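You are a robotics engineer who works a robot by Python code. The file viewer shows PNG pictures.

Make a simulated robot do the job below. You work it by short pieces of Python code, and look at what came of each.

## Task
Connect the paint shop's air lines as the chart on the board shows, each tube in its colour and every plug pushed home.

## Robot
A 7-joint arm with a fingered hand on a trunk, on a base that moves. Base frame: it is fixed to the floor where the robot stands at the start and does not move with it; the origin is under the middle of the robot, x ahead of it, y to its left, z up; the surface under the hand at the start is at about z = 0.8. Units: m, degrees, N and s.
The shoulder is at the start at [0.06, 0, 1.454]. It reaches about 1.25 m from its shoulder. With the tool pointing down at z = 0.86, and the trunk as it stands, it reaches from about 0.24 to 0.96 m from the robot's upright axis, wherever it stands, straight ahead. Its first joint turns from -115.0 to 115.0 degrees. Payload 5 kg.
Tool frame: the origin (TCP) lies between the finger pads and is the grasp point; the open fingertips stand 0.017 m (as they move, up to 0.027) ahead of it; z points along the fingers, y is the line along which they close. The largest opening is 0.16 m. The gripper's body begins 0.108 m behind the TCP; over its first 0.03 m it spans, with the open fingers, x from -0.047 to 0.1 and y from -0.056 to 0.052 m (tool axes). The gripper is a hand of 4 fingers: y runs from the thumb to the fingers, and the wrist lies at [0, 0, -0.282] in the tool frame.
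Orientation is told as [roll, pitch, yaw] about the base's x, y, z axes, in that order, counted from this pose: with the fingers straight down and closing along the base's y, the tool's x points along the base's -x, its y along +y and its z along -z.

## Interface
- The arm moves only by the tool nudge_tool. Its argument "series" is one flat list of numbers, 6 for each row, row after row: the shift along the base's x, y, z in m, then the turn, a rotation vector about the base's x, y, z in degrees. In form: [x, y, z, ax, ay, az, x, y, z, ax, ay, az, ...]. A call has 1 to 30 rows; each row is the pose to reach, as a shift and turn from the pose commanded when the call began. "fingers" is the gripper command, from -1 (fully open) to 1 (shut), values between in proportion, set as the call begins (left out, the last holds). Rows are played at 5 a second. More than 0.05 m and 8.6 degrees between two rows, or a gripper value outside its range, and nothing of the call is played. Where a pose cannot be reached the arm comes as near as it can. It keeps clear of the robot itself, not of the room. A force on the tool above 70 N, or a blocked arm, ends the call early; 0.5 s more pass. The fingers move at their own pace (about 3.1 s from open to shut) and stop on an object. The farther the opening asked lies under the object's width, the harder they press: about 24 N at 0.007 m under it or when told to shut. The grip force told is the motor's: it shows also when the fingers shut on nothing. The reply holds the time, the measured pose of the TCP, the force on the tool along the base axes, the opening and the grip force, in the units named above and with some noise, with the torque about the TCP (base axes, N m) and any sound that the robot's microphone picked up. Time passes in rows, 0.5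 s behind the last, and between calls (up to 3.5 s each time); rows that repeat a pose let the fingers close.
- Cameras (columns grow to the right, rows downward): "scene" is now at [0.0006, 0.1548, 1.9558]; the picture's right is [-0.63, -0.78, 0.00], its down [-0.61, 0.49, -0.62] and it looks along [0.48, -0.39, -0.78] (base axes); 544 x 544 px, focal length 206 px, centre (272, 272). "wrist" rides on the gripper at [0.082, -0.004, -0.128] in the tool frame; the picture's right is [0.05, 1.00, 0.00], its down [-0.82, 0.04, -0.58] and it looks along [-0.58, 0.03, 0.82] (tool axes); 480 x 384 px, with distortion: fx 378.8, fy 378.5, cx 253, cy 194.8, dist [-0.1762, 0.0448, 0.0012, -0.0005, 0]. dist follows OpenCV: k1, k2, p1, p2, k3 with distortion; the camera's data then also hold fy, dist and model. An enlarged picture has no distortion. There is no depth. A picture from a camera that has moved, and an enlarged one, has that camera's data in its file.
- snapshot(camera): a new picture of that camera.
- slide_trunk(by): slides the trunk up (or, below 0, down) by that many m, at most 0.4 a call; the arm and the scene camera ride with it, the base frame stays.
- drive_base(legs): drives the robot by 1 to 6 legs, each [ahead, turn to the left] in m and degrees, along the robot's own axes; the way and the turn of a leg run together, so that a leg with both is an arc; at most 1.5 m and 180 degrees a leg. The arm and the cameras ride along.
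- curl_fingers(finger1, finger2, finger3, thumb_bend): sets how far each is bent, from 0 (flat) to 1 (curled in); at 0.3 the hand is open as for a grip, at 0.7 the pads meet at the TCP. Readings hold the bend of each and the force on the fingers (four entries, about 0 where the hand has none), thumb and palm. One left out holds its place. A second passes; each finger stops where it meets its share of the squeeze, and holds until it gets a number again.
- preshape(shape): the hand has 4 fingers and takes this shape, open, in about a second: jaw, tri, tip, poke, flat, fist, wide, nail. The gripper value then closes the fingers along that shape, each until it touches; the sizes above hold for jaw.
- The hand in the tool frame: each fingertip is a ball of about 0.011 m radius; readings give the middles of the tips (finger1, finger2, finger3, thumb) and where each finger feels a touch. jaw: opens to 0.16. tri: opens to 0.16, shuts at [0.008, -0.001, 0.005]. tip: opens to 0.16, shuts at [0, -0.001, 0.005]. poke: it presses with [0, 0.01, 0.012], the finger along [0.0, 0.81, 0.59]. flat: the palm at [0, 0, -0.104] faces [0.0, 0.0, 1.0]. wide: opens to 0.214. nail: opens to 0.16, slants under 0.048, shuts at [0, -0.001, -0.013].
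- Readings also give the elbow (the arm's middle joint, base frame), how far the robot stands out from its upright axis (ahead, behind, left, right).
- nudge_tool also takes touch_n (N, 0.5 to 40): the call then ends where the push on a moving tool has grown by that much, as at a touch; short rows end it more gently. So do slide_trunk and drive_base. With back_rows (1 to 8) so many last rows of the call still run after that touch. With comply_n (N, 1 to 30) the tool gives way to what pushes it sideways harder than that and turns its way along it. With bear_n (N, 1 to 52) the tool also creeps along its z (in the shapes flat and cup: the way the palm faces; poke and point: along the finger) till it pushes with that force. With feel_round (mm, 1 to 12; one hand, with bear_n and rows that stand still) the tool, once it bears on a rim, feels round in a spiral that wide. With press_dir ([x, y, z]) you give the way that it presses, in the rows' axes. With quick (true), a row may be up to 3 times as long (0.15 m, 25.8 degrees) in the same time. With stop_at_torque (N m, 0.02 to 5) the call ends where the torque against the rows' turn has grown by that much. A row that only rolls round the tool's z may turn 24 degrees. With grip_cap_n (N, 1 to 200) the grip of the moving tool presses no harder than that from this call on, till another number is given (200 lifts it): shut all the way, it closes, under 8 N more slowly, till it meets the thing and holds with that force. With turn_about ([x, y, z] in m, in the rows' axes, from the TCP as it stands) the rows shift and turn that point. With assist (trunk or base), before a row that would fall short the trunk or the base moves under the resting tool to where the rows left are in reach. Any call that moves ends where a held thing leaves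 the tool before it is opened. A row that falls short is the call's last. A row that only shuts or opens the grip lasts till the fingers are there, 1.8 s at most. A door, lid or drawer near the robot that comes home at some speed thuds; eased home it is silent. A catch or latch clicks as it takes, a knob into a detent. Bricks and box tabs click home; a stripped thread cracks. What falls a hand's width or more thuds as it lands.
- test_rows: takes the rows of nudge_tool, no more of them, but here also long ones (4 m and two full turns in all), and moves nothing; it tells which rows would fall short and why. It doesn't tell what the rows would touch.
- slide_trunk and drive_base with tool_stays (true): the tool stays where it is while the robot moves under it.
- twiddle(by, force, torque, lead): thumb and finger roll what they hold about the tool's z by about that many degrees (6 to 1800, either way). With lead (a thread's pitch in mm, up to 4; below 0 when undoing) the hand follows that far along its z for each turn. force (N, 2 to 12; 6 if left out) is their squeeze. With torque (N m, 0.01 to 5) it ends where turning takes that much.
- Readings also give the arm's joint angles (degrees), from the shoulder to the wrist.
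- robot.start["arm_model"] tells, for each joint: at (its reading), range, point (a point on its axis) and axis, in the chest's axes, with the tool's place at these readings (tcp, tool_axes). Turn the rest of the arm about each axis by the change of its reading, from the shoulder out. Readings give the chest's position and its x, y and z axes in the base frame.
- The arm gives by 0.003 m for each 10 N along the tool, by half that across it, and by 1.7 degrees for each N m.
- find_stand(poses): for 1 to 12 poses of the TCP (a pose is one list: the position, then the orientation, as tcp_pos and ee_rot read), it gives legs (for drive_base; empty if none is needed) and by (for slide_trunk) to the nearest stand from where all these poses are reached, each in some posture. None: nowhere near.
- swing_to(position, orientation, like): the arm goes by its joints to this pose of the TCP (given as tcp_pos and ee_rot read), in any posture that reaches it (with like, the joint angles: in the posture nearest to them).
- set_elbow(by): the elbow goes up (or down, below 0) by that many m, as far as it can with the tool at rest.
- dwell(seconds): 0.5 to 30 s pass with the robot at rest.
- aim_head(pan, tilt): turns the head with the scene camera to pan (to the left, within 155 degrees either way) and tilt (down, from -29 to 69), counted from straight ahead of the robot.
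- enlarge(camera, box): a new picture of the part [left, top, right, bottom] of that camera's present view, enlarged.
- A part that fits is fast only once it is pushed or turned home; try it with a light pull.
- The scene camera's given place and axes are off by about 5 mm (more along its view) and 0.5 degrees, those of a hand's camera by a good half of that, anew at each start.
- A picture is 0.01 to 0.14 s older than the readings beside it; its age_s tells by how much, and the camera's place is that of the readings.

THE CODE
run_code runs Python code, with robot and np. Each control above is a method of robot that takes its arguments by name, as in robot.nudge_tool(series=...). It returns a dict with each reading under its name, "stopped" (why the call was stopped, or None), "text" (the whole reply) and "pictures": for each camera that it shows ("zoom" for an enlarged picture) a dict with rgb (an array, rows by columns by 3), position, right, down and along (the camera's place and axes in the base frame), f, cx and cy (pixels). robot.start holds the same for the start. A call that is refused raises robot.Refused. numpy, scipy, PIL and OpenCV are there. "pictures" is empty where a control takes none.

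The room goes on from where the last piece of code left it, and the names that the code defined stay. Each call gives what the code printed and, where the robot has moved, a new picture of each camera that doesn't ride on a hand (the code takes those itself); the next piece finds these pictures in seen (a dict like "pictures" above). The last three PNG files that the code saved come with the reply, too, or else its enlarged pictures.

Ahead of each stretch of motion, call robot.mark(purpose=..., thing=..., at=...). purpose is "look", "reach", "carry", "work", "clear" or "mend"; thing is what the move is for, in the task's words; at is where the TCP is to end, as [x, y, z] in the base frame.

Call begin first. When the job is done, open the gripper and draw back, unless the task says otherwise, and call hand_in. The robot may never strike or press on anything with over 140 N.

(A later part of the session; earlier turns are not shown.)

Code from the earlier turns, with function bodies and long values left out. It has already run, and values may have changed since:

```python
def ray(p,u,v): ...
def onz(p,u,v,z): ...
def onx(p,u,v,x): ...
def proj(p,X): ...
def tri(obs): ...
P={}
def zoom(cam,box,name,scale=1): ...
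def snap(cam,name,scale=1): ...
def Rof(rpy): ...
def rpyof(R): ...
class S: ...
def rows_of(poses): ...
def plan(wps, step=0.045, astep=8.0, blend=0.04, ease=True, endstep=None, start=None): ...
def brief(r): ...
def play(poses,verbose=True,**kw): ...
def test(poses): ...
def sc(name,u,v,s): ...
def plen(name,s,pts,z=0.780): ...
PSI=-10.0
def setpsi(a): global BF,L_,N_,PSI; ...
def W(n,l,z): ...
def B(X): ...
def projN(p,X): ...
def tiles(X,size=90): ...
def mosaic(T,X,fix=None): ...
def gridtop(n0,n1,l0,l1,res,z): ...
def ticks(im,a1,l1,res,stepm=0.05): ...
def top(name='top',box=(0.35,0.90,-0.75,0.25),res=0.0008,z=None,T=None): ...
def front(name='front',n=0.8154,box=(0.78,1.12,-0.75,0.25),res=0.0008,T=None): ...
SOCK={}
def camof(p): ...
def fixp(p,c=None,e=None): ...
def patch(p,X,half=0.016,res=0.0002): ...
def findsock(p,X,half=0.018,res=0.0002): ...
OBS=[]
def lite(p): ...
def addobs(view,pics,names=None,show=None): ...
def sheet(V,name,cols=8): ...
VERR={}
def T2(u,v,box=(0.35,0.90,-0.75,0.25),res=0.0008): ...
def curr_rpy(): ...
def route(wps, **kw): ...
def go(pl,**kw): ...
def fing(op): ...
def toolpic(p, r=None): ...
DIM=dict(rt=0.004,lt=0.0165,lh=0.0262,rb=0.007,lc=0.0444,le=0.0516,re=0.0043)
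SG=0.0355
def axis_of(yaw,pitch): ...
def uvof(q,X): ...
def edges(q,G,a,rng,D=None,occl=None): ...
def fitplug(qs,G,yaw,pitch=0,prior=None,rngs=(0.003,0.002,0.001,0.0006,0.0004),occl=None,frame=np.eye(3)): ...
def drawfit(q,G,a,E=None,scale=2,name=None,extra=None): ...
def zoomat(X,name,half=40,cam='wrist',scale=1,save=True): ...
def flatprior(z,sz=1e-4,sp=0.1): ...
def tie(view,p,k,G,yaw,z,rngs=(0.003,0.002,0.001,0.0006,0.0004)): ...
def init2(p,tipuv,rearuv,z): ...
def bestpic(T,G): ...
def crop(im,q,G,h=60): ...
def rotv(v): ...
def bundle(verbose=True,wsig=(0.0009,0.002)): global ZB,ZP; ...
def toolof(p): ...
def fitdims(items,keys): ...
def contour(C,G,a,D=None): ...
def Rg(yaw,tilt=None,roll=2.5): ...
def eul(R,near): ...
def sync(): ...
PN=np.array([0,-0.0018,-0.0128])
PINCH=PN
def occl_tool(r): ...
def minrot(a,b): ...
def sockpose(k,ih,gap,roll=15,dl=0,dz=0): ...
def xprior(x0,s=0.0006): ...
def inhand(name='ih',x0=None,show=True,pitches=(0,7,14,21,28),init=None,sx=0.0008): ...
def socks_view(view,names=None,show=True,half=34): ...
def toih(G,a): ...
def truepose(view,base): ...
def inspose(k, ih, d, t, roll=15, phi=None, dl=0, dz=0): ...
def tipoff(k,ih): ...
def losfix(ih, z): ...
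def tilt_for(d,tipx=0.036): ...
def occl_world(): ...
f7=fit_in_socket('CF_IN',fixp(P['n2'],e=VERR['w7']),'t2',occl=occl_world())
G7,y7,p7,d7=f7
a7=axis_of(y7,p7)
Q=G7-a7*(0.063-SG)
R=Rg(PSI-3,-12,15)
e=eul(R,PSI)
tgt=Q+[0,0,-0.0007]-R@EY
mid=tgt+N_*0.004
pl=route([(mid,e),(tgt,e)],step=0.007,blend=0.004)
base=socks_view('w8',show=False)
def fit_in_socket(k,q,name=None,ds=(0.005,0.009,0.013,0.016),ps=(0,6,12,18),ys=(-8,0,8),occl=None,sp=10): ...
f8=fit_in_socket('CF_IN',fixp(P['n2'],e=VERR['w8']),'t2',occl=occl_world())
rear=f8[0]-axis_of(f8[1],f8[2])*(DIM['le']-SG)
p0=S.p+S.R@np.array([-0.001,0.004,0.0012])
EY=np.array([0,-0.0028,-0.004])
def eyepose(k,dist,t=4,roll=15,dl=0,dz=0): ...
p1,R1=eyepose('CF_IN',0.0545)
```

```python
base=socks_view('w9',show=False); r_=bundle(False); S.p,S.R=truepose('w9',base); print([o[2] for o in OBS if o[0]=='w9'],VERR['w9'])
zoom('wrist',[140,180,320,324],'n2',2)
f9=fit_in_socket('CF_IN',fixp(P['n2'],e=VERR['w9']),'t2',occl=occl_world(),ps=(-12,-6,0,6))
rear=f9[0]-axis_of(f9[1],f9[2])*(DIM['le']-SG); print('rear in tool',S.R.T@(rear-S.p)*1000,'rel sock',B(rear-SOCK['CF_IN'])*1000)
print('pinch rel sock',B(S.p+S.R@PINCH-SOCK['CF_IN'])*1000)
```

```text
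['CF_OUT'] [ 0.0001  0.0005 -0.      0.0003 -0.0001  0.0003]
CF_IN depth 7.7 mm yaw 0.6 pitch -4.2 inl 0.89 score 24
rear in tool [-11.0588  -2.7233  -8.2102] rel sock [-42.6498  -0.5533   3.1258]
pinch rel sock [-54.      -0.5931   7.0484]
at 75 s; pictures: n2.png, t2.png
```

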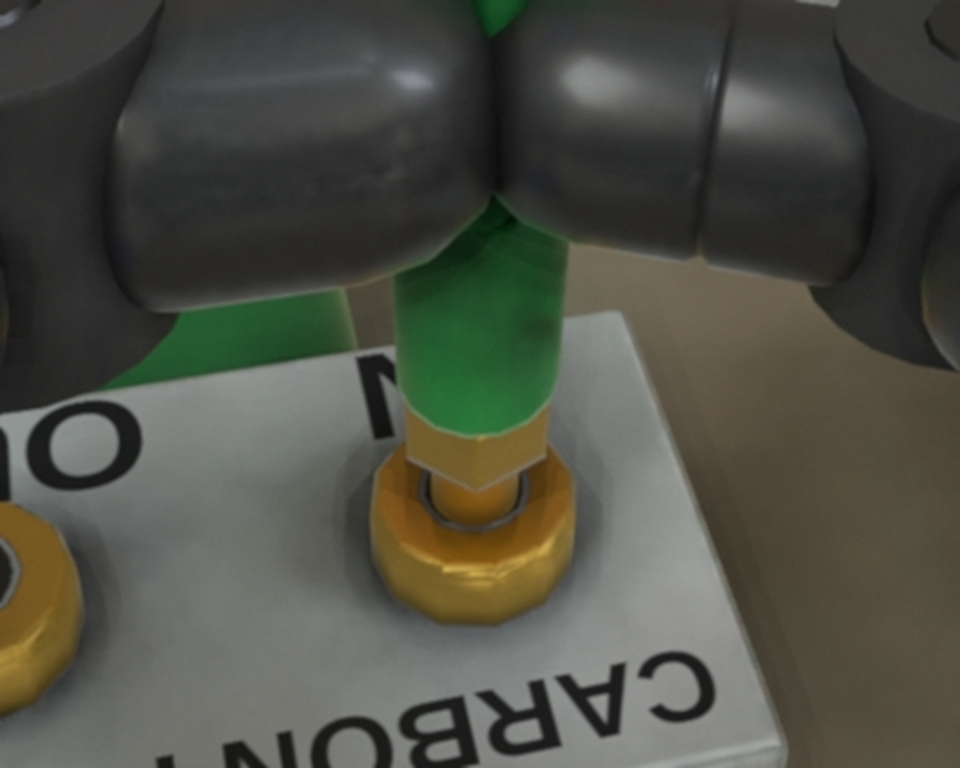

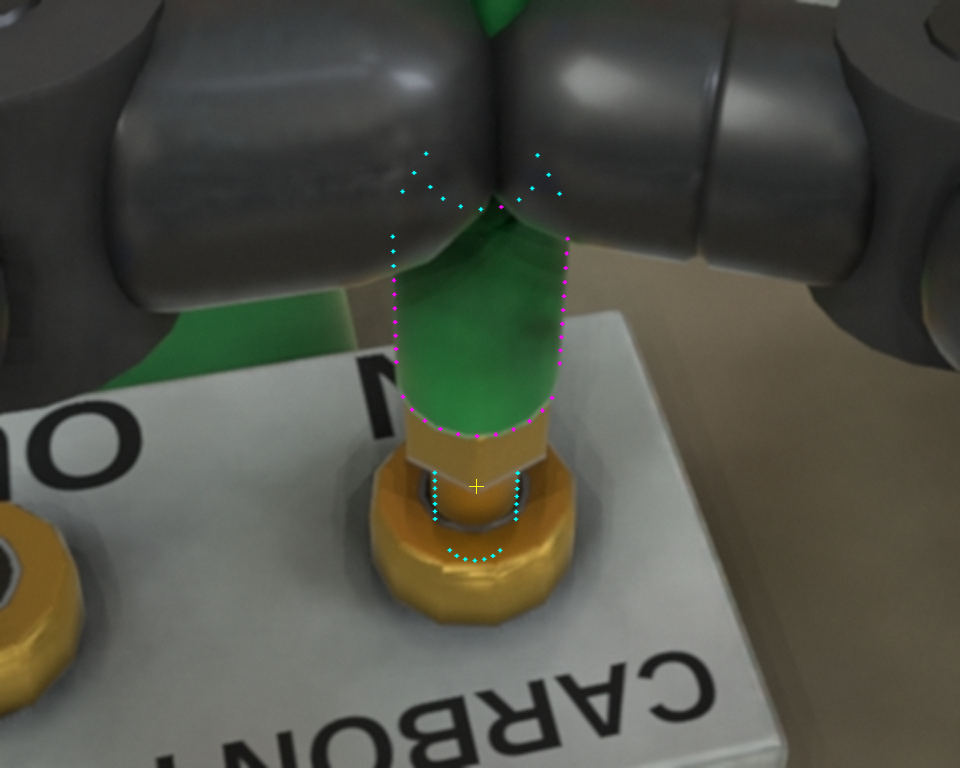

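```python
r=robot.curl_fingers(finger1=0,finger3=0); S.last=r
EY=np.array([0,-0.0028,-0.0085])
robot.mark(purpose='work',thing='green plug home in CARBON FILTER IN',at=[float(x) for x in eyepose('CF_IN',0.043)[0]])
pl=[eyepose('CF_IN',d,dz=dz,dl=0.0005) for d,dz in ((0.0535,0.002),(0.0525,0.0005),(0.051,0),(0.0495,0),(0.0495,0),(0.0495,0))]
r=play(pl,touch_n=25,verbose=2)
zoom('wrist',[140,180,320,324],'n2',2);
```

```text
clock: 78.1
tcp_pos: [0.7036, -0.2812, 0.9104]
ee_rot: [15.2, -3.9, -10.6]
force: [-8.4, 1.7, -1.0]
mean force: [-7.7, 1.5, -1.43]
moment: [0.01, -0.02, -0.07]
opening: 0.1272
finger_force: 2.7
shape: fingers
bend: [0.0, 0.76, 0.12, 0.86]
finger forces: [0.0, 1.3, 0.0, 0.1, 4.6, 0.0]
fingertips: [[0.0299, 0.1257, -0.017], [0.0004, 0.006, -0.012], [-0.0302, 0.111, -0.003], [-0.0009, -0.0115, -0.0137]]
touch: [-, [-0.0083, 0.0026, -0.01], -, [-0.0082, -0.0068, -0.0113]]
joint angles: [-39.5, 70.3, -22.1, 94.2, -102.9, -35.8, 29.8]
elbow: [0.495, -0.2017, 1.5833]
joints allow a turn about the tool's z of: [140.0, -240.0]
trunk travel left (down, up): [-0.806, 0.184]
robot x, y, heading: [-0.0346, -0.2177, -31.9]
stands out: [0.742, 0.31, 0.46, 0.35]
chest position: [-0.0352, -0.2147, 1.4514]
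chest axes: [[0.8514, -0.5246, 0.0002], [0.5246, 0.8514, -0.0002], [-0.0001, 0.0002, 1.0]]
head pan, tilt: [-38.8, 51.6]
at 78 s; pictures: scene, n2.png
```

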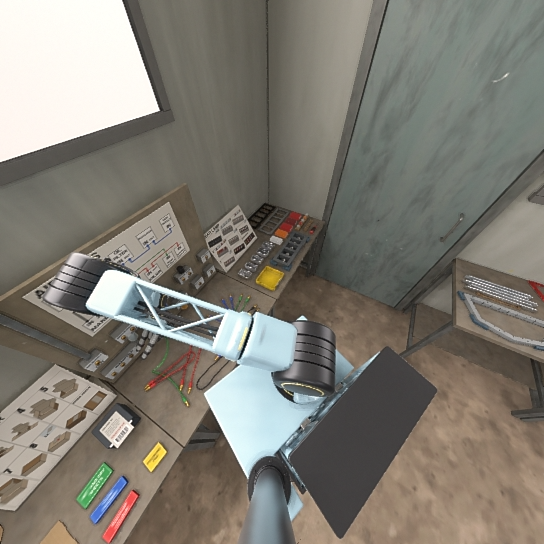

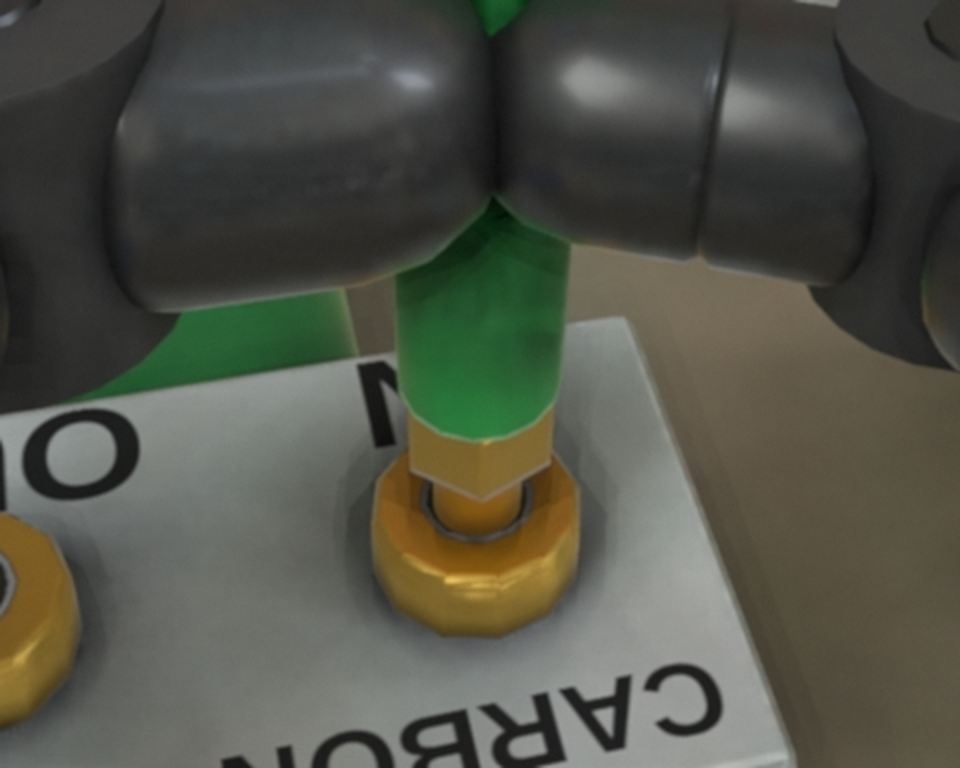

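```python
pl=[eyepose('CF_IN',d,dl=0.0005) for d in np.arange(0.0485,0.0375,-0.001)]
r=play(pl,touch_n=17,verbose=2)
zoom('wrist',[140,180,320,324],'n2',2);
```

```text
clock: 81.1
tcp_pos: [0.709, -0.2817, 0.9086]
ee_rot: [15.2, -3.7, -10.9]
force: [-22.9, 5.1, -2.0]
moment: [0.0, -0.16, -0.15]
opening: 0.1276
finger_force: 8.2
shape: fingers
bend: [0.0, 0.76, 0.12, 0.86]
finger forces: [0.0, 5.2, 0.0, 0.0, 11.1, 0.1]
fingertips: [[0.0299, 0.1257, -0.017], [0.0004, 0.006, -0.012], [-0.0302, 0.111, -0.003], [-0.0009, -0.0115, -0.0137]]
touch: [-, [-0.0071, 0.0022, -0.0096], -, [-0.0063, -0.0062, -0.0109]]
joint angles: [-39.5, 71.0, -22.5, 92.9, -103.5, -36.4, 31.0]
elbow: [0.5006, -0.1961, 1.5757]
joints allow a turn about the tool's z of: [140.0, -240.0]
trunk travel left (down, up): [-0.806, 0.184]
robot x, y, heading: [-0.0346, -0.2177, -31.9]
stands out: [0.747, 0.31, 0.462, 0.35]
chest position: [-0.0366, -0.2168, 1.4526]
chest axes: [[0.8514, -0.5246, 0.0009], [0.5246, 0.8514, 0.0002], [-0.0009, 0.0003, 1.0]]
head pan, tilt: [-38.8, 51.6]
at 81 s; pictures: scene, n2.png
```

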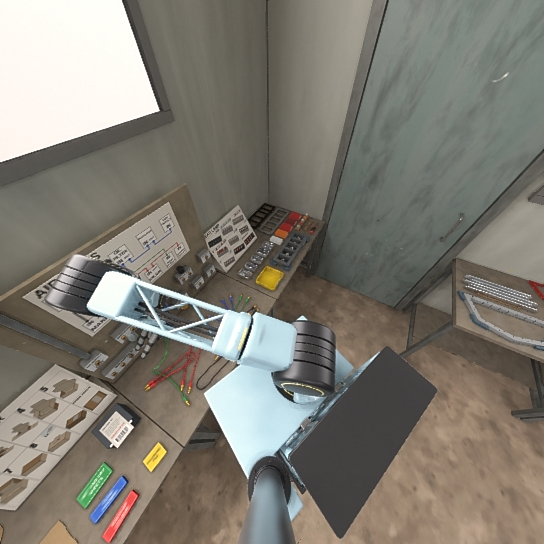

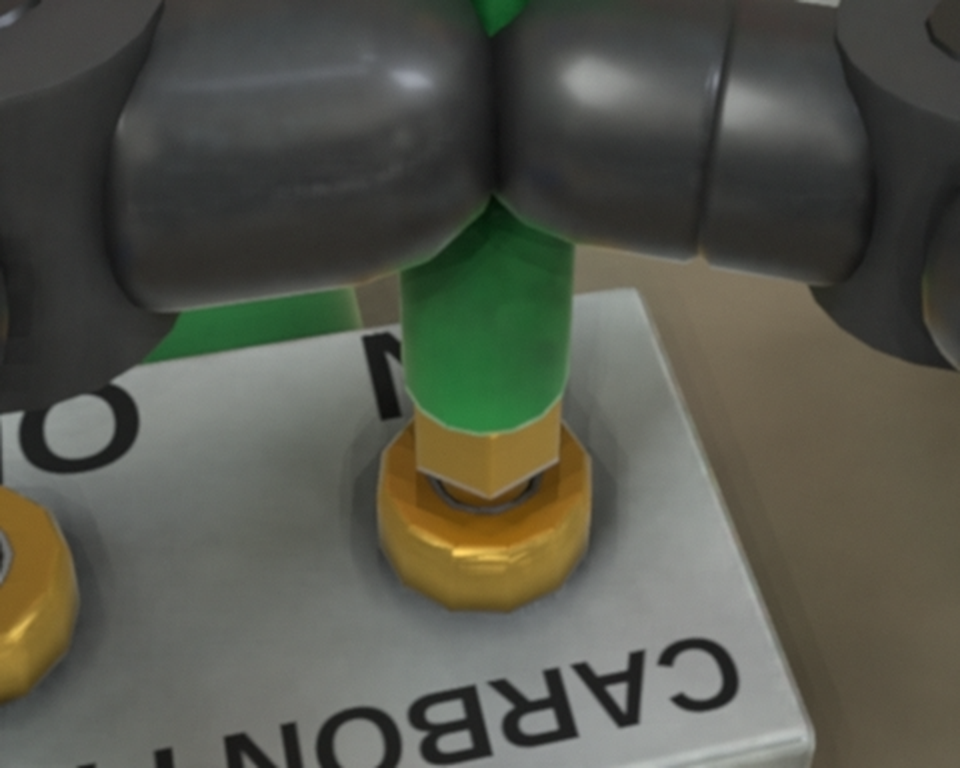

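```python
Sp,SR=S.p,S.R
base=socks_view('w10',show=False); r_=bundle(False); S.p,S.R=truepose('w10',base)
f9=fit_in_socket('CF_IN',fixp(P['n2'],e=VERR['w10']),None,occl=occl_world(),ps=(-6,0,6),ys=(0,),sp=1.0)
print('pinch rel sock',B(S.p+S.R@PINCH-SOCK['CF_IN'])*1000); S.p,S.R=Sp,SR
pl=[eyepose('CF_IN',d,dl=0.0005,dz=0.0005) for d in np.arange(0.0375,0.0290,-0.001)]
r=play(pl,touch_n=15,verbose=2)
zoom('wrist',[140,180,320,324],'n2',2);
```

```text
CF_IN depth 14.7 mm yaw 1.0 pitch 8.7 inl 0.59 score 19
pinch rel sock [-46.5316  -0.0814   3.515 ]
clock: 84.8
tcp_pos: [0.717, -0.2819, 0.9077]
ee_rot: [15.2, -3.7, -10.9]
force: [-26.1, 5.2, -5.6]
moment: [-0.02, -0.16, -0.13]
opening: 0.1277
finger_force: 9.8
shape: fingers
bend: [0.0, 0.76, 0.12, 0.86]
finger forces: [0.0, 7.5, 0.0, 0.0, 12.7, 0.0]
fingertips: [[0.0299, 0.1257, -0.017], [-0.0006, 0.0073, -0.0116], [-0.0302, 0.111, -0.003], [-0.0001, -0.0134, -0.0143]]
touch: [-, [-0.0067, 0.0026, -0.0094], -, [-0.0072, -0.0061, -0.0113]]
joint angles: [-39.7, 71.4, -22.8, 91.8, -104.1, -36.8, 32.0]
elbow: [0.4977, -0.1971, 1.5721]
joints allow a turn about the tool's z of: [140.0, -240.0]
trunk travel left (down, up): [-0.806, 0.184]
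robot x, y, heading: [-0.0345, -0.2177, -31.9]
stands out: [0.753, 0.31, 0.465, 0.35]
chest position: [-0.0365, -0.2168, 1.4526]
chest axes: [[0.8513, -0.5247, 0.001], [0.5247, 0.8513, 0.0002], [-0.0009, 0.0004, 1.0]]
head pan, tilt: [-38.8, 51.6]
heard: snap
at 85 s; pictures: scene, n2.png
```

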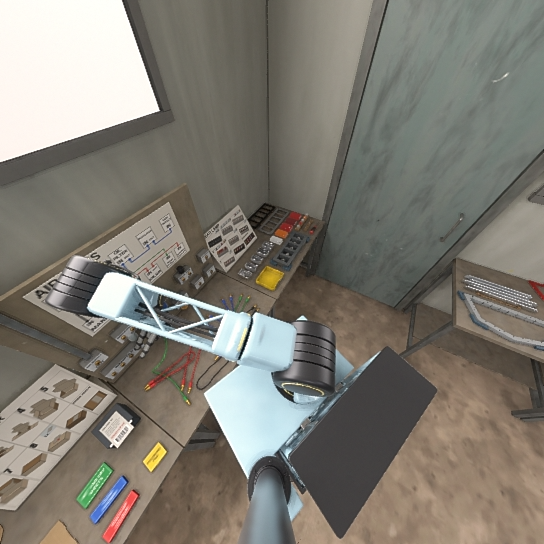

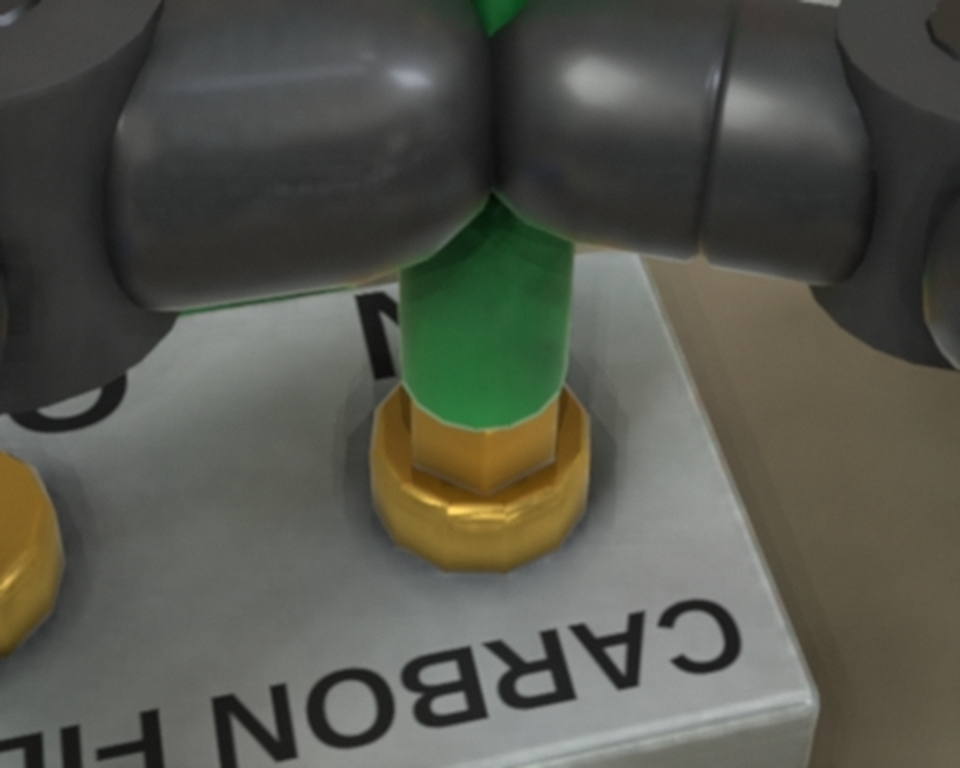

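```python
top('top1',box=(0.35,0.90,-0.45,0.25),res=0.0007)
```

```text
at 85 s; pictures: top1.png
```

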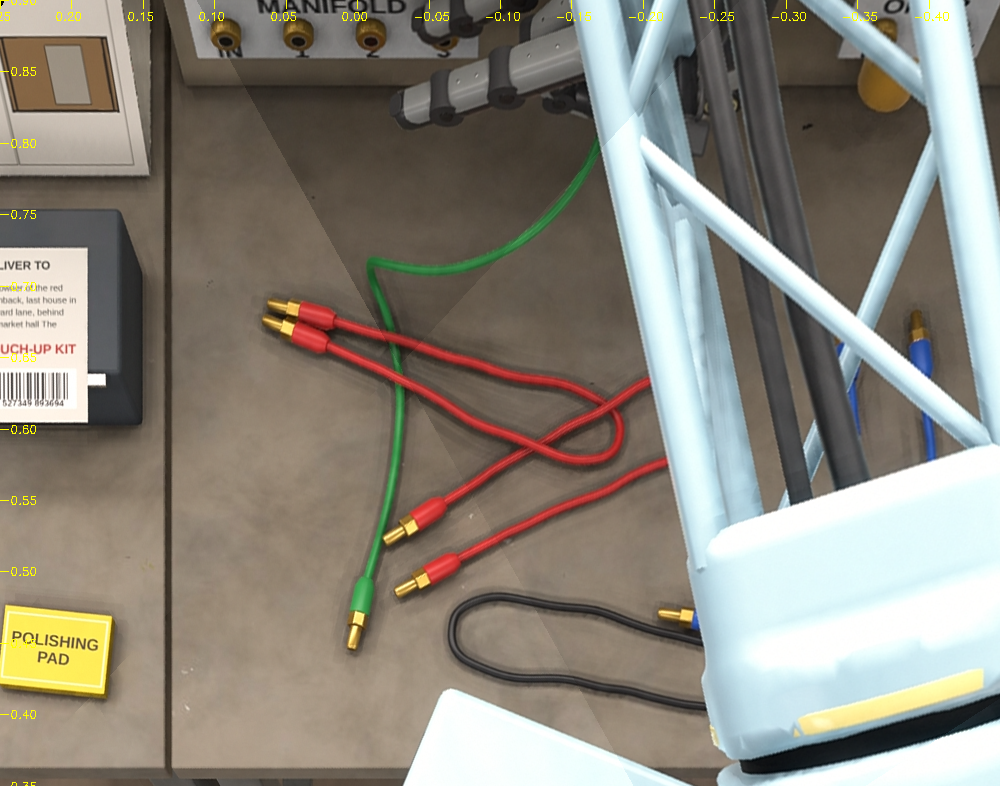

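```python
# poster on the left: corners from two stands
o=[(fixp(P['s1'],e=VERR['sA']),193,256),(fixp(seen['scene']),55,366)]
print('poster top right',B(tri(o)[0]),tri(o)[1])
q=toolpic(P['ih4'])
w_=toolpic(robot.snapshot(camera='wrist')['pictures']['wrist'])
for n,(u,v) in dict(f_dist=(685,376),f_mid=(889,510),t_dist=(235,354),t_mid=(-5,468)).items(): print(n,onx(w_,u/2,v/2,0.012))
def handpts(spare='flat',op=0.006):
    h=(op-0.006)/2; C=[]
    def chain(pts,rs):
        for (a,b),r in zip(zip(pts[:-1],pts[1:]),rs):
            for t in np.linspace(0,1,7): C.append((np.array(a)*(1-t)+np.array(b)*t,r))
    chain([(0,0.0115+h,-0.012),(0,0.036+h,-0.018),(0,0.056+h*.6,-0.053),(0,0.040,-0.104)],[0.0108]*3)
    chain([(0,-0.017-h,-0.0138),(0,-0.042-h,-0.017),(0,-0.070-h*.6,-0.046),(0,-0.042,-0.104)],[0.012,0.0125,0.014])
    for x in(0.03,-0.03):
        if spare=='flat': chain([(x,0.125,-0.015),(x,0.107,-0.033),(x,0.079,-0.061),(x,0.040,-0.104)],[0.0105]*3)
        else: chain([(x,0.095,0.0045),(x,0.089,-0.02),(x,0.072,-0.056),(x,0.040,-0.104)],[0.0105]*3)
    for x in(-0.035,0.035):
        for y in np.linspace(-0.044,0.040,7):
            for z in np.linspace(-0.116,-0.155,4): C.append((np.array([x,y,z]),0.012))
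    for y in(-0.03,0,0.03): C.append((np.array([0.088,y,-0.12]),0.012))
    for z in(-0.19,-0.22): C.append((np.array([0,0,z]),0.04))
    C.append((np.array([0,0,-0.282]),0.06))
    return np.array([c[0] for c in C]),np.array([c[1] for c in C])
DONE=['CF_IN']
def envsdf(X,skip=None,plugs=None):
    Y=X@BF; sb={k:B(v) for k,v in SOCK.items()}; n0=sb['M1'][0]; out={}
    def box(c,h): d=np.abs(Y-c)-h; return np.linalg.norm(np.maximum(d,0),axis=1)+np.minimum(d.max(1),0)
    def cyl(c,r,a,b): d=np.c_[np.linalg.norm(Y[:,1:]-c[1:],axis=1)-r,np.abs(Y[:,0]-(a+b)/2)-(b-a)/2]; return np.linalg.norm(np.maximum(d,0),axis=1)+np.minimum(d.max(1),0)
    def cap(a,b,r): a=np.array(a);b=np.array(b); t=np.clip((Y-a)@(b-a)/((b-a)@(b-a)),0,1); return np.linalg.norm(Y-a-t[:,None]*(b-a),axis=1)-r
    for nm,ks,m in [('AS',['AS'],.035),('WT',['WT_IN','WT_OUT'],.023),('OF',['OF_IN','OF_OUT'],.023),('REG',['REG_IN','REG_OUT'],.023),('GUN',['GUN'],.034),('MAN',['M_IN','M3'],.023),('CF',['CF_IN','CF_OUT'],.023),('OIL',['OIL_IN','OIL_OUT'],.023),('MASK',['MASK'],.034),('SAND',['SAND'],.034)]:
        c=np.mean([sb[k] for k in ks],0); out['box'+nm]=box(c+[0.029,0,0],np.array([0.019,abs(sb[ks[0]][1]-c[1])+m,0.029]))
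        if nm in('WT','OF','CF','OIL'): out['bowl'+nm]=cap(c+[0.029,0,-0.029],c+[0.029,0,-0.066],0.018)
        if nm=='REG': out['knob']=cap(c+[0.029,0,0.029],c+[0.029,0,0.048],0.016)
        if nm=='AS': out['pipe']=cap(c+[0.029,0,0.029],c+[0.029,0,0.5],0.009)
    for k,c in sb.items():
        out['boss'+k]=cyl(c,0.010,n0,n0+0.011)
        if k in (DONE if plugs is None else plugs) and k!=skip: out['plug'+k]=np.minimum(cyl(c,0.0075,n0-0.035,n0),cap(c-[0.035,0,0],c-[0.06,0,0.004],0.003))
    out['board']=n0+0.048-Y[:,0]; out['bench']=Y[:,2]-0.8003
    lean=np.radians(POST); dpl=(0.778-Y[:,0])*np.cos(lean)+(Y[:,2]-0.8)*np.sin(lean); out['posterL']=np.where(Y[:,1]>0.145,dpl,np.hypot(np.maximum(dpl,0),0.145-Y[:,1]))
    out['posterR']=np.where(Y[:,1]<-0.715,dpl,np.hypot(np.maximum(dpl,0),0.715+Y[:,1]))
    return out
POST=20
def clear(p,R,spare='flat',op=0.006,skip=None,plugs=None,n=2):
    X,rr=handpts(spare,op); o=envsdf(p+X@R.T,skip,plugs); L=sorted((float((v-rr).min()),k) for k,v in o.items())
    return ' '.join('%s %.0f'%(k,d*1000) for d,k in L[:n])
IH0=(np.array([-0.0025,-0.0028,-0.0033]),0,0)
for k,plugs in [('M2',['M3']),('M1',['M2']),('M_IN',['M1']),('M3',['M2','CF_IN']),('OIL_IN',['CF_IN']),('OIL_OUT',['OIL_IN','CF_OUT']),('CF_OUT',['CF_IN','M3'])]:
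    for roll in ((-15,-22,-30) if k in('M2','M1','M_IN') else (15,22,30)):
        s1=inspose(k,IH0,0.0065,10,roll); s2=eyepose(k,0.038,4,roll,dz=-0.004)
        print(k,roll,'| 1 flat:',clear(*s1,'flat',plugs=plugs),'| 1 bent:',clear(*s1,'bent',plugs=plugs),'| 2 bent:',clear(*s2,'bent',0,plugs=plugs))
```

```text
poster top right [0.9073 0.1457 1.0818] [0.0011338775868975186, 0.0011338775868973286]
f_dist [ 0.012   0.036  -0.0225]
f_mid [ 0.012   0.0598 -0.0546]
t_dist [ 0.012  -0.0407 -0.021 ]
t_mid [ 0.012  -0.0678 -0.0527]
M2 -15 | 1 flat: plugM3 0 bossM_IN 1 | 1 bent: bossM_IN -6 plugM3 0 | 2 bent: bossM_IN -1 plugM3 -1
M2 -22 | 1 flat: bossM_IN -1 boxMAN 5 | 1 bent: bossM_IN -4 boxMAN 2 | 2 bent: bossM_IN -0 bossAS 1
M2 -30 | 1 flat: bossM_IN -1 boxMAN 6 | 1 bent: bossM_IN -2 boxMAN 4 | 2 bent: bossM_IN 0 bossAS 1
M1 -15 | 1 flat: plugM2 0 bossAS 7 | 1 bent: plugM2 0 bossAS 7 | 2 bent: plugM2 -0 bossAS 0
M1 -22 | 1 flat: posterL 4 plugM2 5 | 1 bent: plugM2 5 bossAS 7 | 2 bent: bossAS 0 plugM2 4
M1 -30 | 1 flat: posterL -2 bossAS 6 | 1 bent: bossAS 6 plugM2 10 | 2 bent: bossAS 0 boxAS 9
M_IN -15 | 1 flat: plugM1 0 bossAS 6 | 1 bent: plugM1 0 posterL 2 | 2 bent: plugM1 -0 bossAS -0
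M_IN -22 | 1 flat: posterL 4 plugM1 5 | 1 bent: posterL -2 plugM1 5 | 2 bent: posterL 3 plugM1 4
M_IN -30 | 1 flat: posterL -2 plugM1 10 | 1 bent: posterL -6 plugM1 10 | 2 bent: posterL -1 boxAS 9
M3 15 | 1 flat: plugM2 3 bossWT_IN 6 | 1 bent: bossM1 -3 boxMAN -0 | 2 bent: bossM1 -3 bossWT_IN -0
M3 22 | 1 flat: bossWT_IN 5 plugCF_IN 7 | 1 bent: boxMAN -0 bossWT_IN 5 | 2 bent: bossWT_IN -0 bossWT_OUT 0
M3 30 | 1 flat: plugCF_IN 6 bossWT_OUT 7 | 1 bent: boxMAN 6 plugCF_IN 6 | 2 bent: bossWT_OUT 0 plugCF_IN 7
OIL_IN 15 | 1 flat: boxCF 9 bossREG_IN 11 | 1 bent: boxCF 3 bowlOF 10 | 2 bent: bossREG_IN 2 boxCF 9
OIL_IN 22 | 1 flat: bowlOF 10 bossREG_IN 11 | 1 bent: boxCF 5 bowlOF 9 | 2 bent: bossREG_IN 2 boxCF 10
OIL_IN 30 | 1 flat: bowlOF 9 bossREG_IN 11 | 1 bent: bowlOF 6 bossREG_IN 11 | 2 bent: bossREG_IN 3 boxREG 10
OIL_OUT 15 | 1 flat: plugOIL_IN 3 bossREG_IN 8 | 1 bent: plugOIL_IN 3 bossREG_IN 8 | 2 bent: bossREG_IN 1 bossREG_OUT 2
OIL_OUT 22 | 1 flat: bowlOF 6 plugOIL_IN 8 | 1 bent: plugOIL_IN 8 bossREG_IN 8 | 2 bent: bossREG_IN 0 bossREG_OUT 2
OIL_OUT 30 | 1 flat: bowlOF 5 bossREG_IN 7 | 1 bent: bossREG_IN 7 bossREG_OUT 11 | 2 bent: bossREG_IN 0 bossREG_OUT 3
CF_OUT 15 | 1 flat: plugCF_IN 3 bossOF_IN 8 | 1 bent: plugCF_IN 3 bossOF_IN 8 | 2 bent: bossOF_IN 0 bossOF_OUT 1
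CF_OUT 22 | 1 flat: bossOF_IN 7 plugCF_IN 8 | 1 bent: bossOF_IN 7 plugCF_IN 8 | 2 bent: bossOF_IN 0 bossOF_OUT 1
CF_OUT 30 | 1 flat: bossOF_IN 7 bossOF_OUT 11 | 1 bent: bossOF_IN 7 bossOF_OUT 11 | 2 bent: bossOF_IN 0 bossOF_OUT 2
at 85 s; pictures: none, as the robot has not moved
```

```python
POST=24.5
ZT=0.8003; ZPL=0.8072
DONE=['CF_IN']
def T1(u,v): return W(0.90-v*0.0007,0.25-u*0.0007,ZPL)
print(B(T1(318,318)),B(T1(312,340)))
yaw=66+PSI; R=Rg(yaw,0,8); e=eul(R,yaw); TH=np.array([0,-0.0444,0.0])
gap=T1(345,338); hov=gap-R@TH; hov[2]=0.865
robot.mark(purpose='clear',thing='green plug seated in CARBON FILTER IN',at=[float(x) for x in S.p-N_*0.035+[0,0,0.03]])
e0=curr_rpy()
r=go(route([(S.p-N_*0.022,e0)],step=0.008),fingers=fing(0.024))
robot.mark(purpose='reach',thing='the two touching plugs of the first red tube',at=[float(x) for x in hov])
pl=route([(S.p-N_*0.012+[0,0,0.06],e0),(W(0.60,-0.06,0.99),[8,0,25]),(hov+[0,0,0.06],e),(hov,e)],step=0.04,blend=0.03)
t=test(pl)
if 'every row' in t['text']:
    r=go(pl,fingers=fing(0.066),verbose=2); snap('wrist','n1',2)
```

```text
[0.6774 0.0274 0.8072] [0.662  0.0316 0.8072]
{'stopped': None, 'clock': 86.5, 'tcp_pos': [0.705, -0.2801, 0.9116], 'ee_rot': [15.5, -3.7, -10.7], 'force': [0.0, -0.2, 0.1], 'moment': [0.02, 0.0, 0.0], 'opening': 0.0252, 'finger_force': 0.1, 'joint angles': [-39.3, 70.3, -22.1, 94.1, -102.9, -36.2, 29.6]}
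every row is in reach
fingertips at the last pose, as now bent (base frame): [[0.499, -0.035, 0.901], [0.599, -0.066, 0.883], [0.533, 0.014, 0.899], [0.639, -0.092, 0.878]]
clock: 89.7
tcp_pos: [0.6164, -0.0753, 0.8687]
ee_rot: [8.1, 0.1, 56.5]
force: [-0.3, 0.1, -0.1]
moment: [0.0, 0.03, 0.03]
opening: 0.0654
finger_force: 0.0
shape: nail
bend: [0.01, 0.54, 0.02, 0.47]
finger forces: [0.0, 0.1, 0.1, 0.0, 0.1, 0.0]
fingertips: [[0.0301, 0.1249, -0.0154], [0.0004, 0.0445, 0.0023], [-0.0293, 0.1226, -0.013], [-0.0001, -0.0447, -0.0011]]
joint angles: [-59.1, 72.7, -18.4, 93.7, -126.9, -30.7, 4.6]
elbow: [0.4564, -0.0355, 1.564]
joints allow a turn about the tool's z of: [180.0, -200.0]
trunk travel left (down, up): [-0.806, 0.184]
robot x, y, heading: [-0.0346, -0.2177, -31.9]
stands out: [0.584, 0.31, 0.53, 0.35]
chest position: [-0.0347, -0.2164, 1.4517]
chest axes: [[0.8514, -0.5246, -0.0001], [0.5246, 0.8514, -0.0003], [0.0003, 0.0002, 1.0]]
head pan, tilt: [-38.8, 51.6]
at 90 s; pictures: scene, n1.png
```

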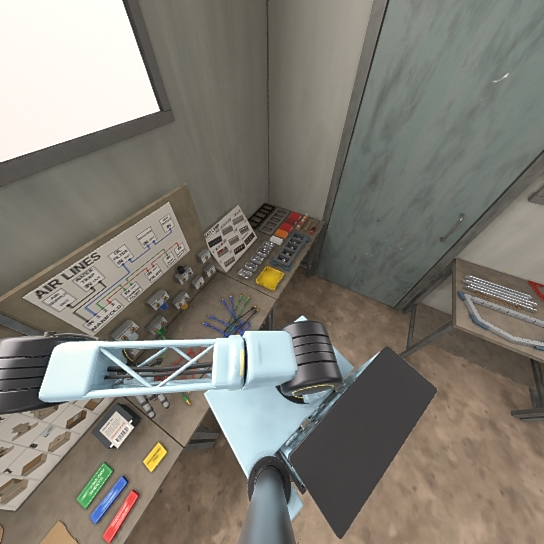

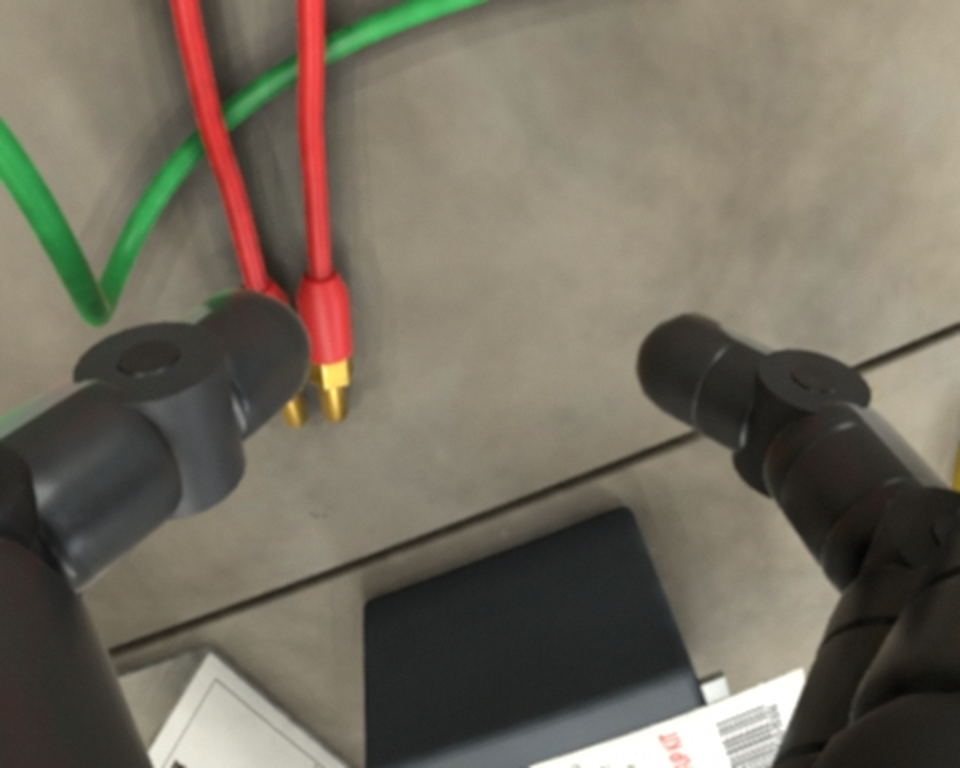

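```python
base=sync(); q=fixp(base)
gap=onz(q,281/2,232/2,0.808); print(B(gap))
lat=axis_of(yaw+90,0); fw=axis_of(yaw,0)
p0=gap-R@TH; p0[2]=0.8212
robot.mark(purpose='work',thing='parting the two red plugs',at=[float(x) for x in p0+lat*0.055])
pl=route([(p0+[0,0,0.022],e),(p0,e),(p0+lat*0.055,e)],step=0.012,blend=0.003)
r=go(pl,touch_n=8); r=S.last
snap('wrist','n1',2);
```

```text
[0.6628 0.0073 0.808 ]
{'stopped': None, 'clock': 94.1, 'tcp_pos': [0.5695, -0.0497, 0.8235], 'ee_rot': [8.2, 0.2, 56.6], 'force': [-0.1, -0.4, 1.1], 'moment': [-0.04, -0.03, 0.03], 'opening': 0.0654, 'finger_force': 0.1, 'joint angles': [-60.0, 75.5, -14.1, 96.0, -122.3, -24.6, 1.7]}
at 94 s; pictures: scene, n1.png
```

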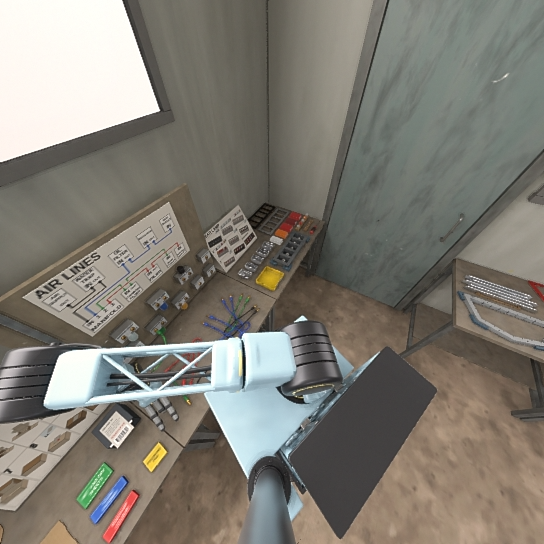

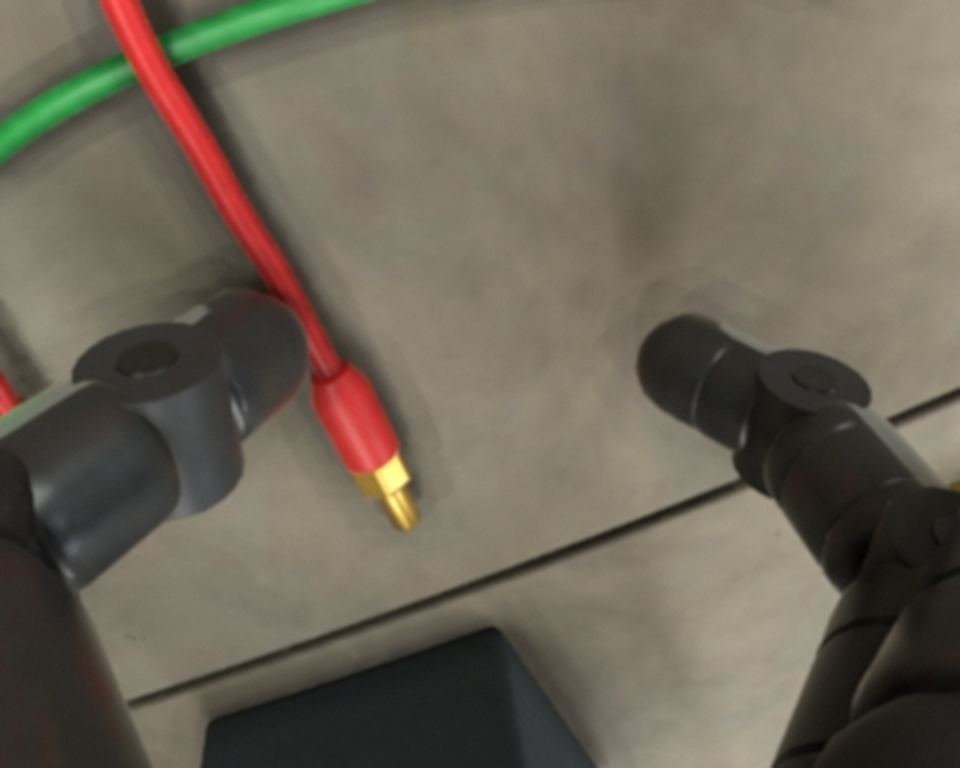

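```python
def findplug(G,yaw,name='fp',half=56,save=True,search=0.006):
    q=fixp(zoomat(G+axis_of(yaw,0)*0.008,name,half,save=False)); oc=occl_world(); C=[]
    for dx in np.arange(-search,search+1e-6,0.002):
        for dy in np.arange(-search,search+1e-6,0.002):
            for da in (-8,0,8):
                g=G+axis_of(yaw,0)*dx+axis_of(yaw+90,0)*dy; g[2]=ZPL
                C.append((edges(q,g,axis_of(yaw+da,0),0.0012,occl=oc)[2].sum(),g,yaw+da))
    C.sort(key=lambda c:-c[0]); best=None
    for _,g,y in C[:5]:
        f=fitplug([q],g,y,prior=flatprior(ZPL,0.0003,0.7),occl=oc,rngs=(0.002,0.0012,0.0008,0.0005)); s=f[4][0][2].sum()*f[3]
        if best is None or s>best[0]: best=(s,f)
    G,y,p,inl,E=best[1]; print('plug',B(G),'yaw %.1f pitch %.1f inl %.2f score %.0f'%(y-PSI,p,inl,best[0]))
    if save: drawfit(q,G,axis_of(y,p),E[0],2,name)
    return G,y,best[0]
def grasppose(G,yaw,z=0.7995,roll=1.5,back=0.0025):
    R=Rg(yaw,0,roll); p=G-axis_of(yaw,0)*back-R@PN; p[2]=z; return p,eul(R,yaw)
def near(y,ref): return y+360*np.round((ref-y)/360)
base=sync()
G,y=init2(base,np.array((408,522))/2,np.array((328,372))/2,ZPL); G,y,s=findplug(G,y,save=False)
p,e=grasppose(G,y,0.835)
robot.mark(purpose='reach',thing='first plug of the first red tube',at=[float(x) for x in grasppose(G,y)[0]])
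r=go(route([(S.p+[0,0,0.016]-lat*0.004,curr_rpy()),(p,e)],step=0.01,astep=4,blend=0.005),fingers=fing(0.025))
base=sync(); G,y,s=findplug(G,y,search=0.01); snap('wrist','n1',2);
```

```text
plug [0.6062 0.0587 0.8069] yaw 84.7 pitch 1.3 inl 1.00 score 57
{'stopped': None, 'clock': 96.3, 'tcp_pos': [0.6033, -0.0424, 0.8346], 'ee_rot': [1.6, -0.1, 75.3], 'force': [0.5, 0.6, 0.6], 'moment': [0.0, 0.0, -0.01], 'opening': 0.0248, 'finger_force': 0.1, 'joint angles': [-61.2, 74.0, -13.5, 95.3, -129.3, -18.6, -8.9]}
plug [0.6075 0.0555 0.807 ] yaw 87.1 pitch -1.5 inl 0.98 score 56
at 96 s; pictures: scene, fp.png, n1.png
```

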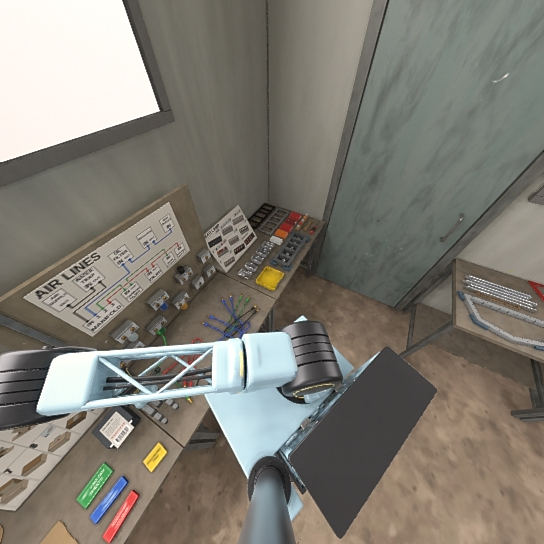

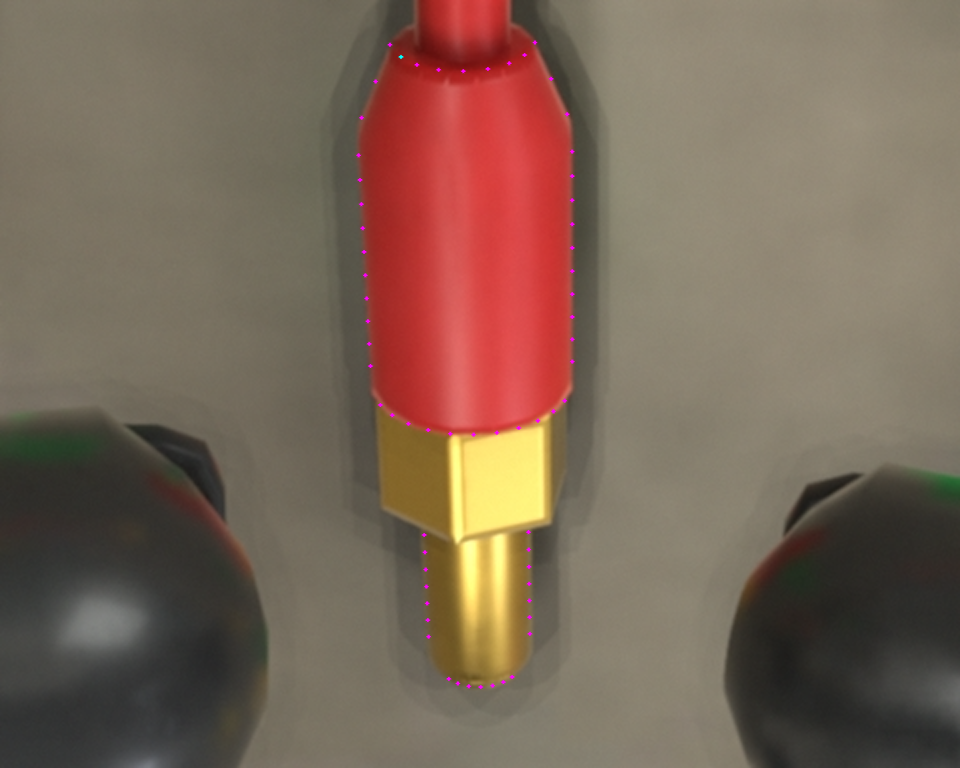

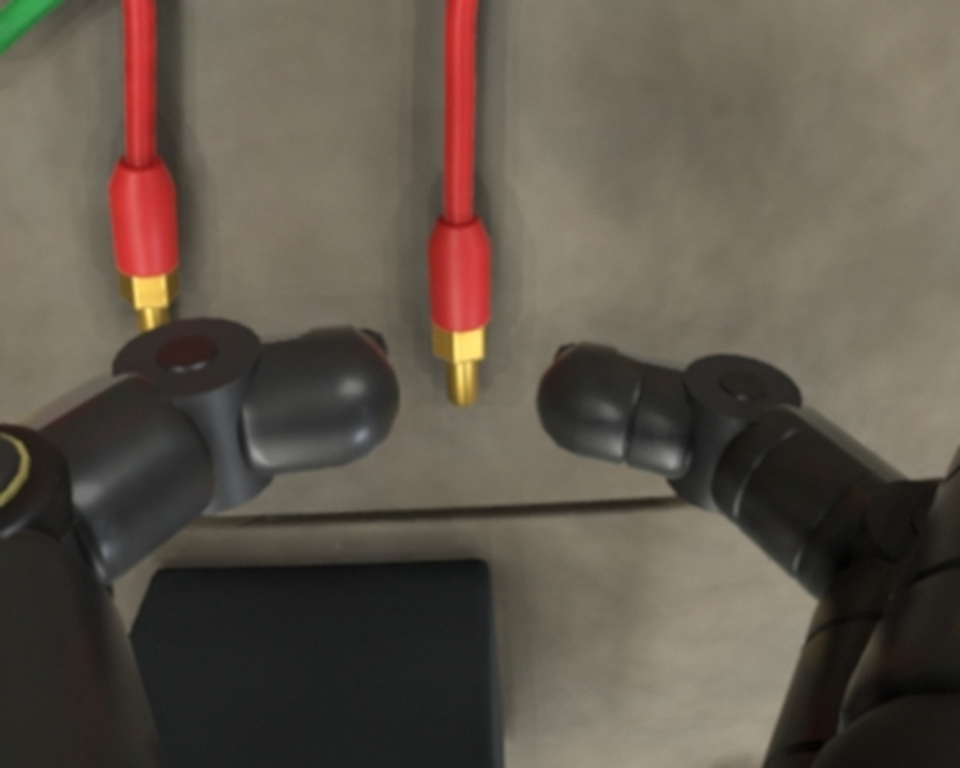

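```python
def fb(r): return {k:r.get(k) for k in ['stopped','tcp_pos','force','opening','finger_force','finger forces','bend','touch']}
def heard(r): 
    h=[l for l in r['text'].split('\n') if 'heard' in l]
    if h: print(h)
def grab(G,y,what,z=0.7995,back=0.0025,roll=1.5):
    y=near(y,curr_rpy()[2]); p,e=grasppose(G,y,z,roll,back); R=Rof(e)
    robot.mark(purpose='reach',thing=what,at=[float(x) for x in p])
    h=S.p[2]-p[2]
    pl=route([(p+[0,0,min(0.018,h*0.6)],e),(p+[0,0,0.002],e)],step=0.009,blend=0.004)+[(p,R)]
    r=go(pl,touch_n=7,verbose=False); print(fb(r))
    if r['stopped']: return r
    r=play([(p,R)],fingers=1,verbose=False); print(fb(r)); return r
r=grab(G,y,'first plug of the first red tube')
if not r['stopped']:
    robot.mark(purpose='carry',thing='red plug to OILER IN',at=[float(x) for x in inspose('OIL_IN',IH0,-0.01,10,22)[0]])
    r=play([(S.p+[0,0,z],S.R) for z in (0.004,0.012,0.024,0.04,0.055,0.065)],verbose=False); print(fb(r))
    ih=inhand('ih',pitches=(0,),x0=0.0025,sx=0.002)
```

```text
{'stopped': None, 'tcp_pos': [0.6036, -0.0491, 0.8007], 'force': [0.2, -0.6, -0.4], 'opening': 0.025, 'finger_force': 0.0, 'finger forces': [0.0, 0.0, 0.0, 0.1, 0.0, 0.0], 'bend': [0.01, 0.7, 0.01, 0.54], 'touch': None}
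{'stopped': None, 'tcp_pos': [0.6025, -0.0485, 0.8029], 'force': [0.3, -0.2, 2.0], 'opening': 0.0048, 'finger_force': 24.2, 'finger forces': [0.0, 18.7, 0.0, 0.0, 19.6, 0.1], 'bend': [0.12, 0.74, 0.12, 0.87], 'touch': [None, [-0.0001, 0.0035, -0.0046], None, [-0.0005, -0.0076, -0.0052]]}
{'stopped': None, 'tcp_pos': [0.6043, -0.0489, 0.8659], 'force': [-0.3, -0.2, -0.2], 'opening': 0.004, 'finger_force': 23.8, 'finger forces': [0.0, 19.1, 0.1, 0.0, 19.8, 0.0], 'bend': [0.27, 0.74, 0.26, 0.87], 'touch': [None, [-0.001, 0.0043, -0.003], None, [-0.0012, -0.0084, -0.0056]]}
in hand: G-pinch (level) mm [ 1.8 -0.4 -8.8] yaw -0.2 pitch 0.7 inl 0.97 score 33 tip(level) [37.3 -0.6 -8.3] G tool [-1.8 -2.2 -4. ]
at 102 s; pictures: scene, ih.png
```

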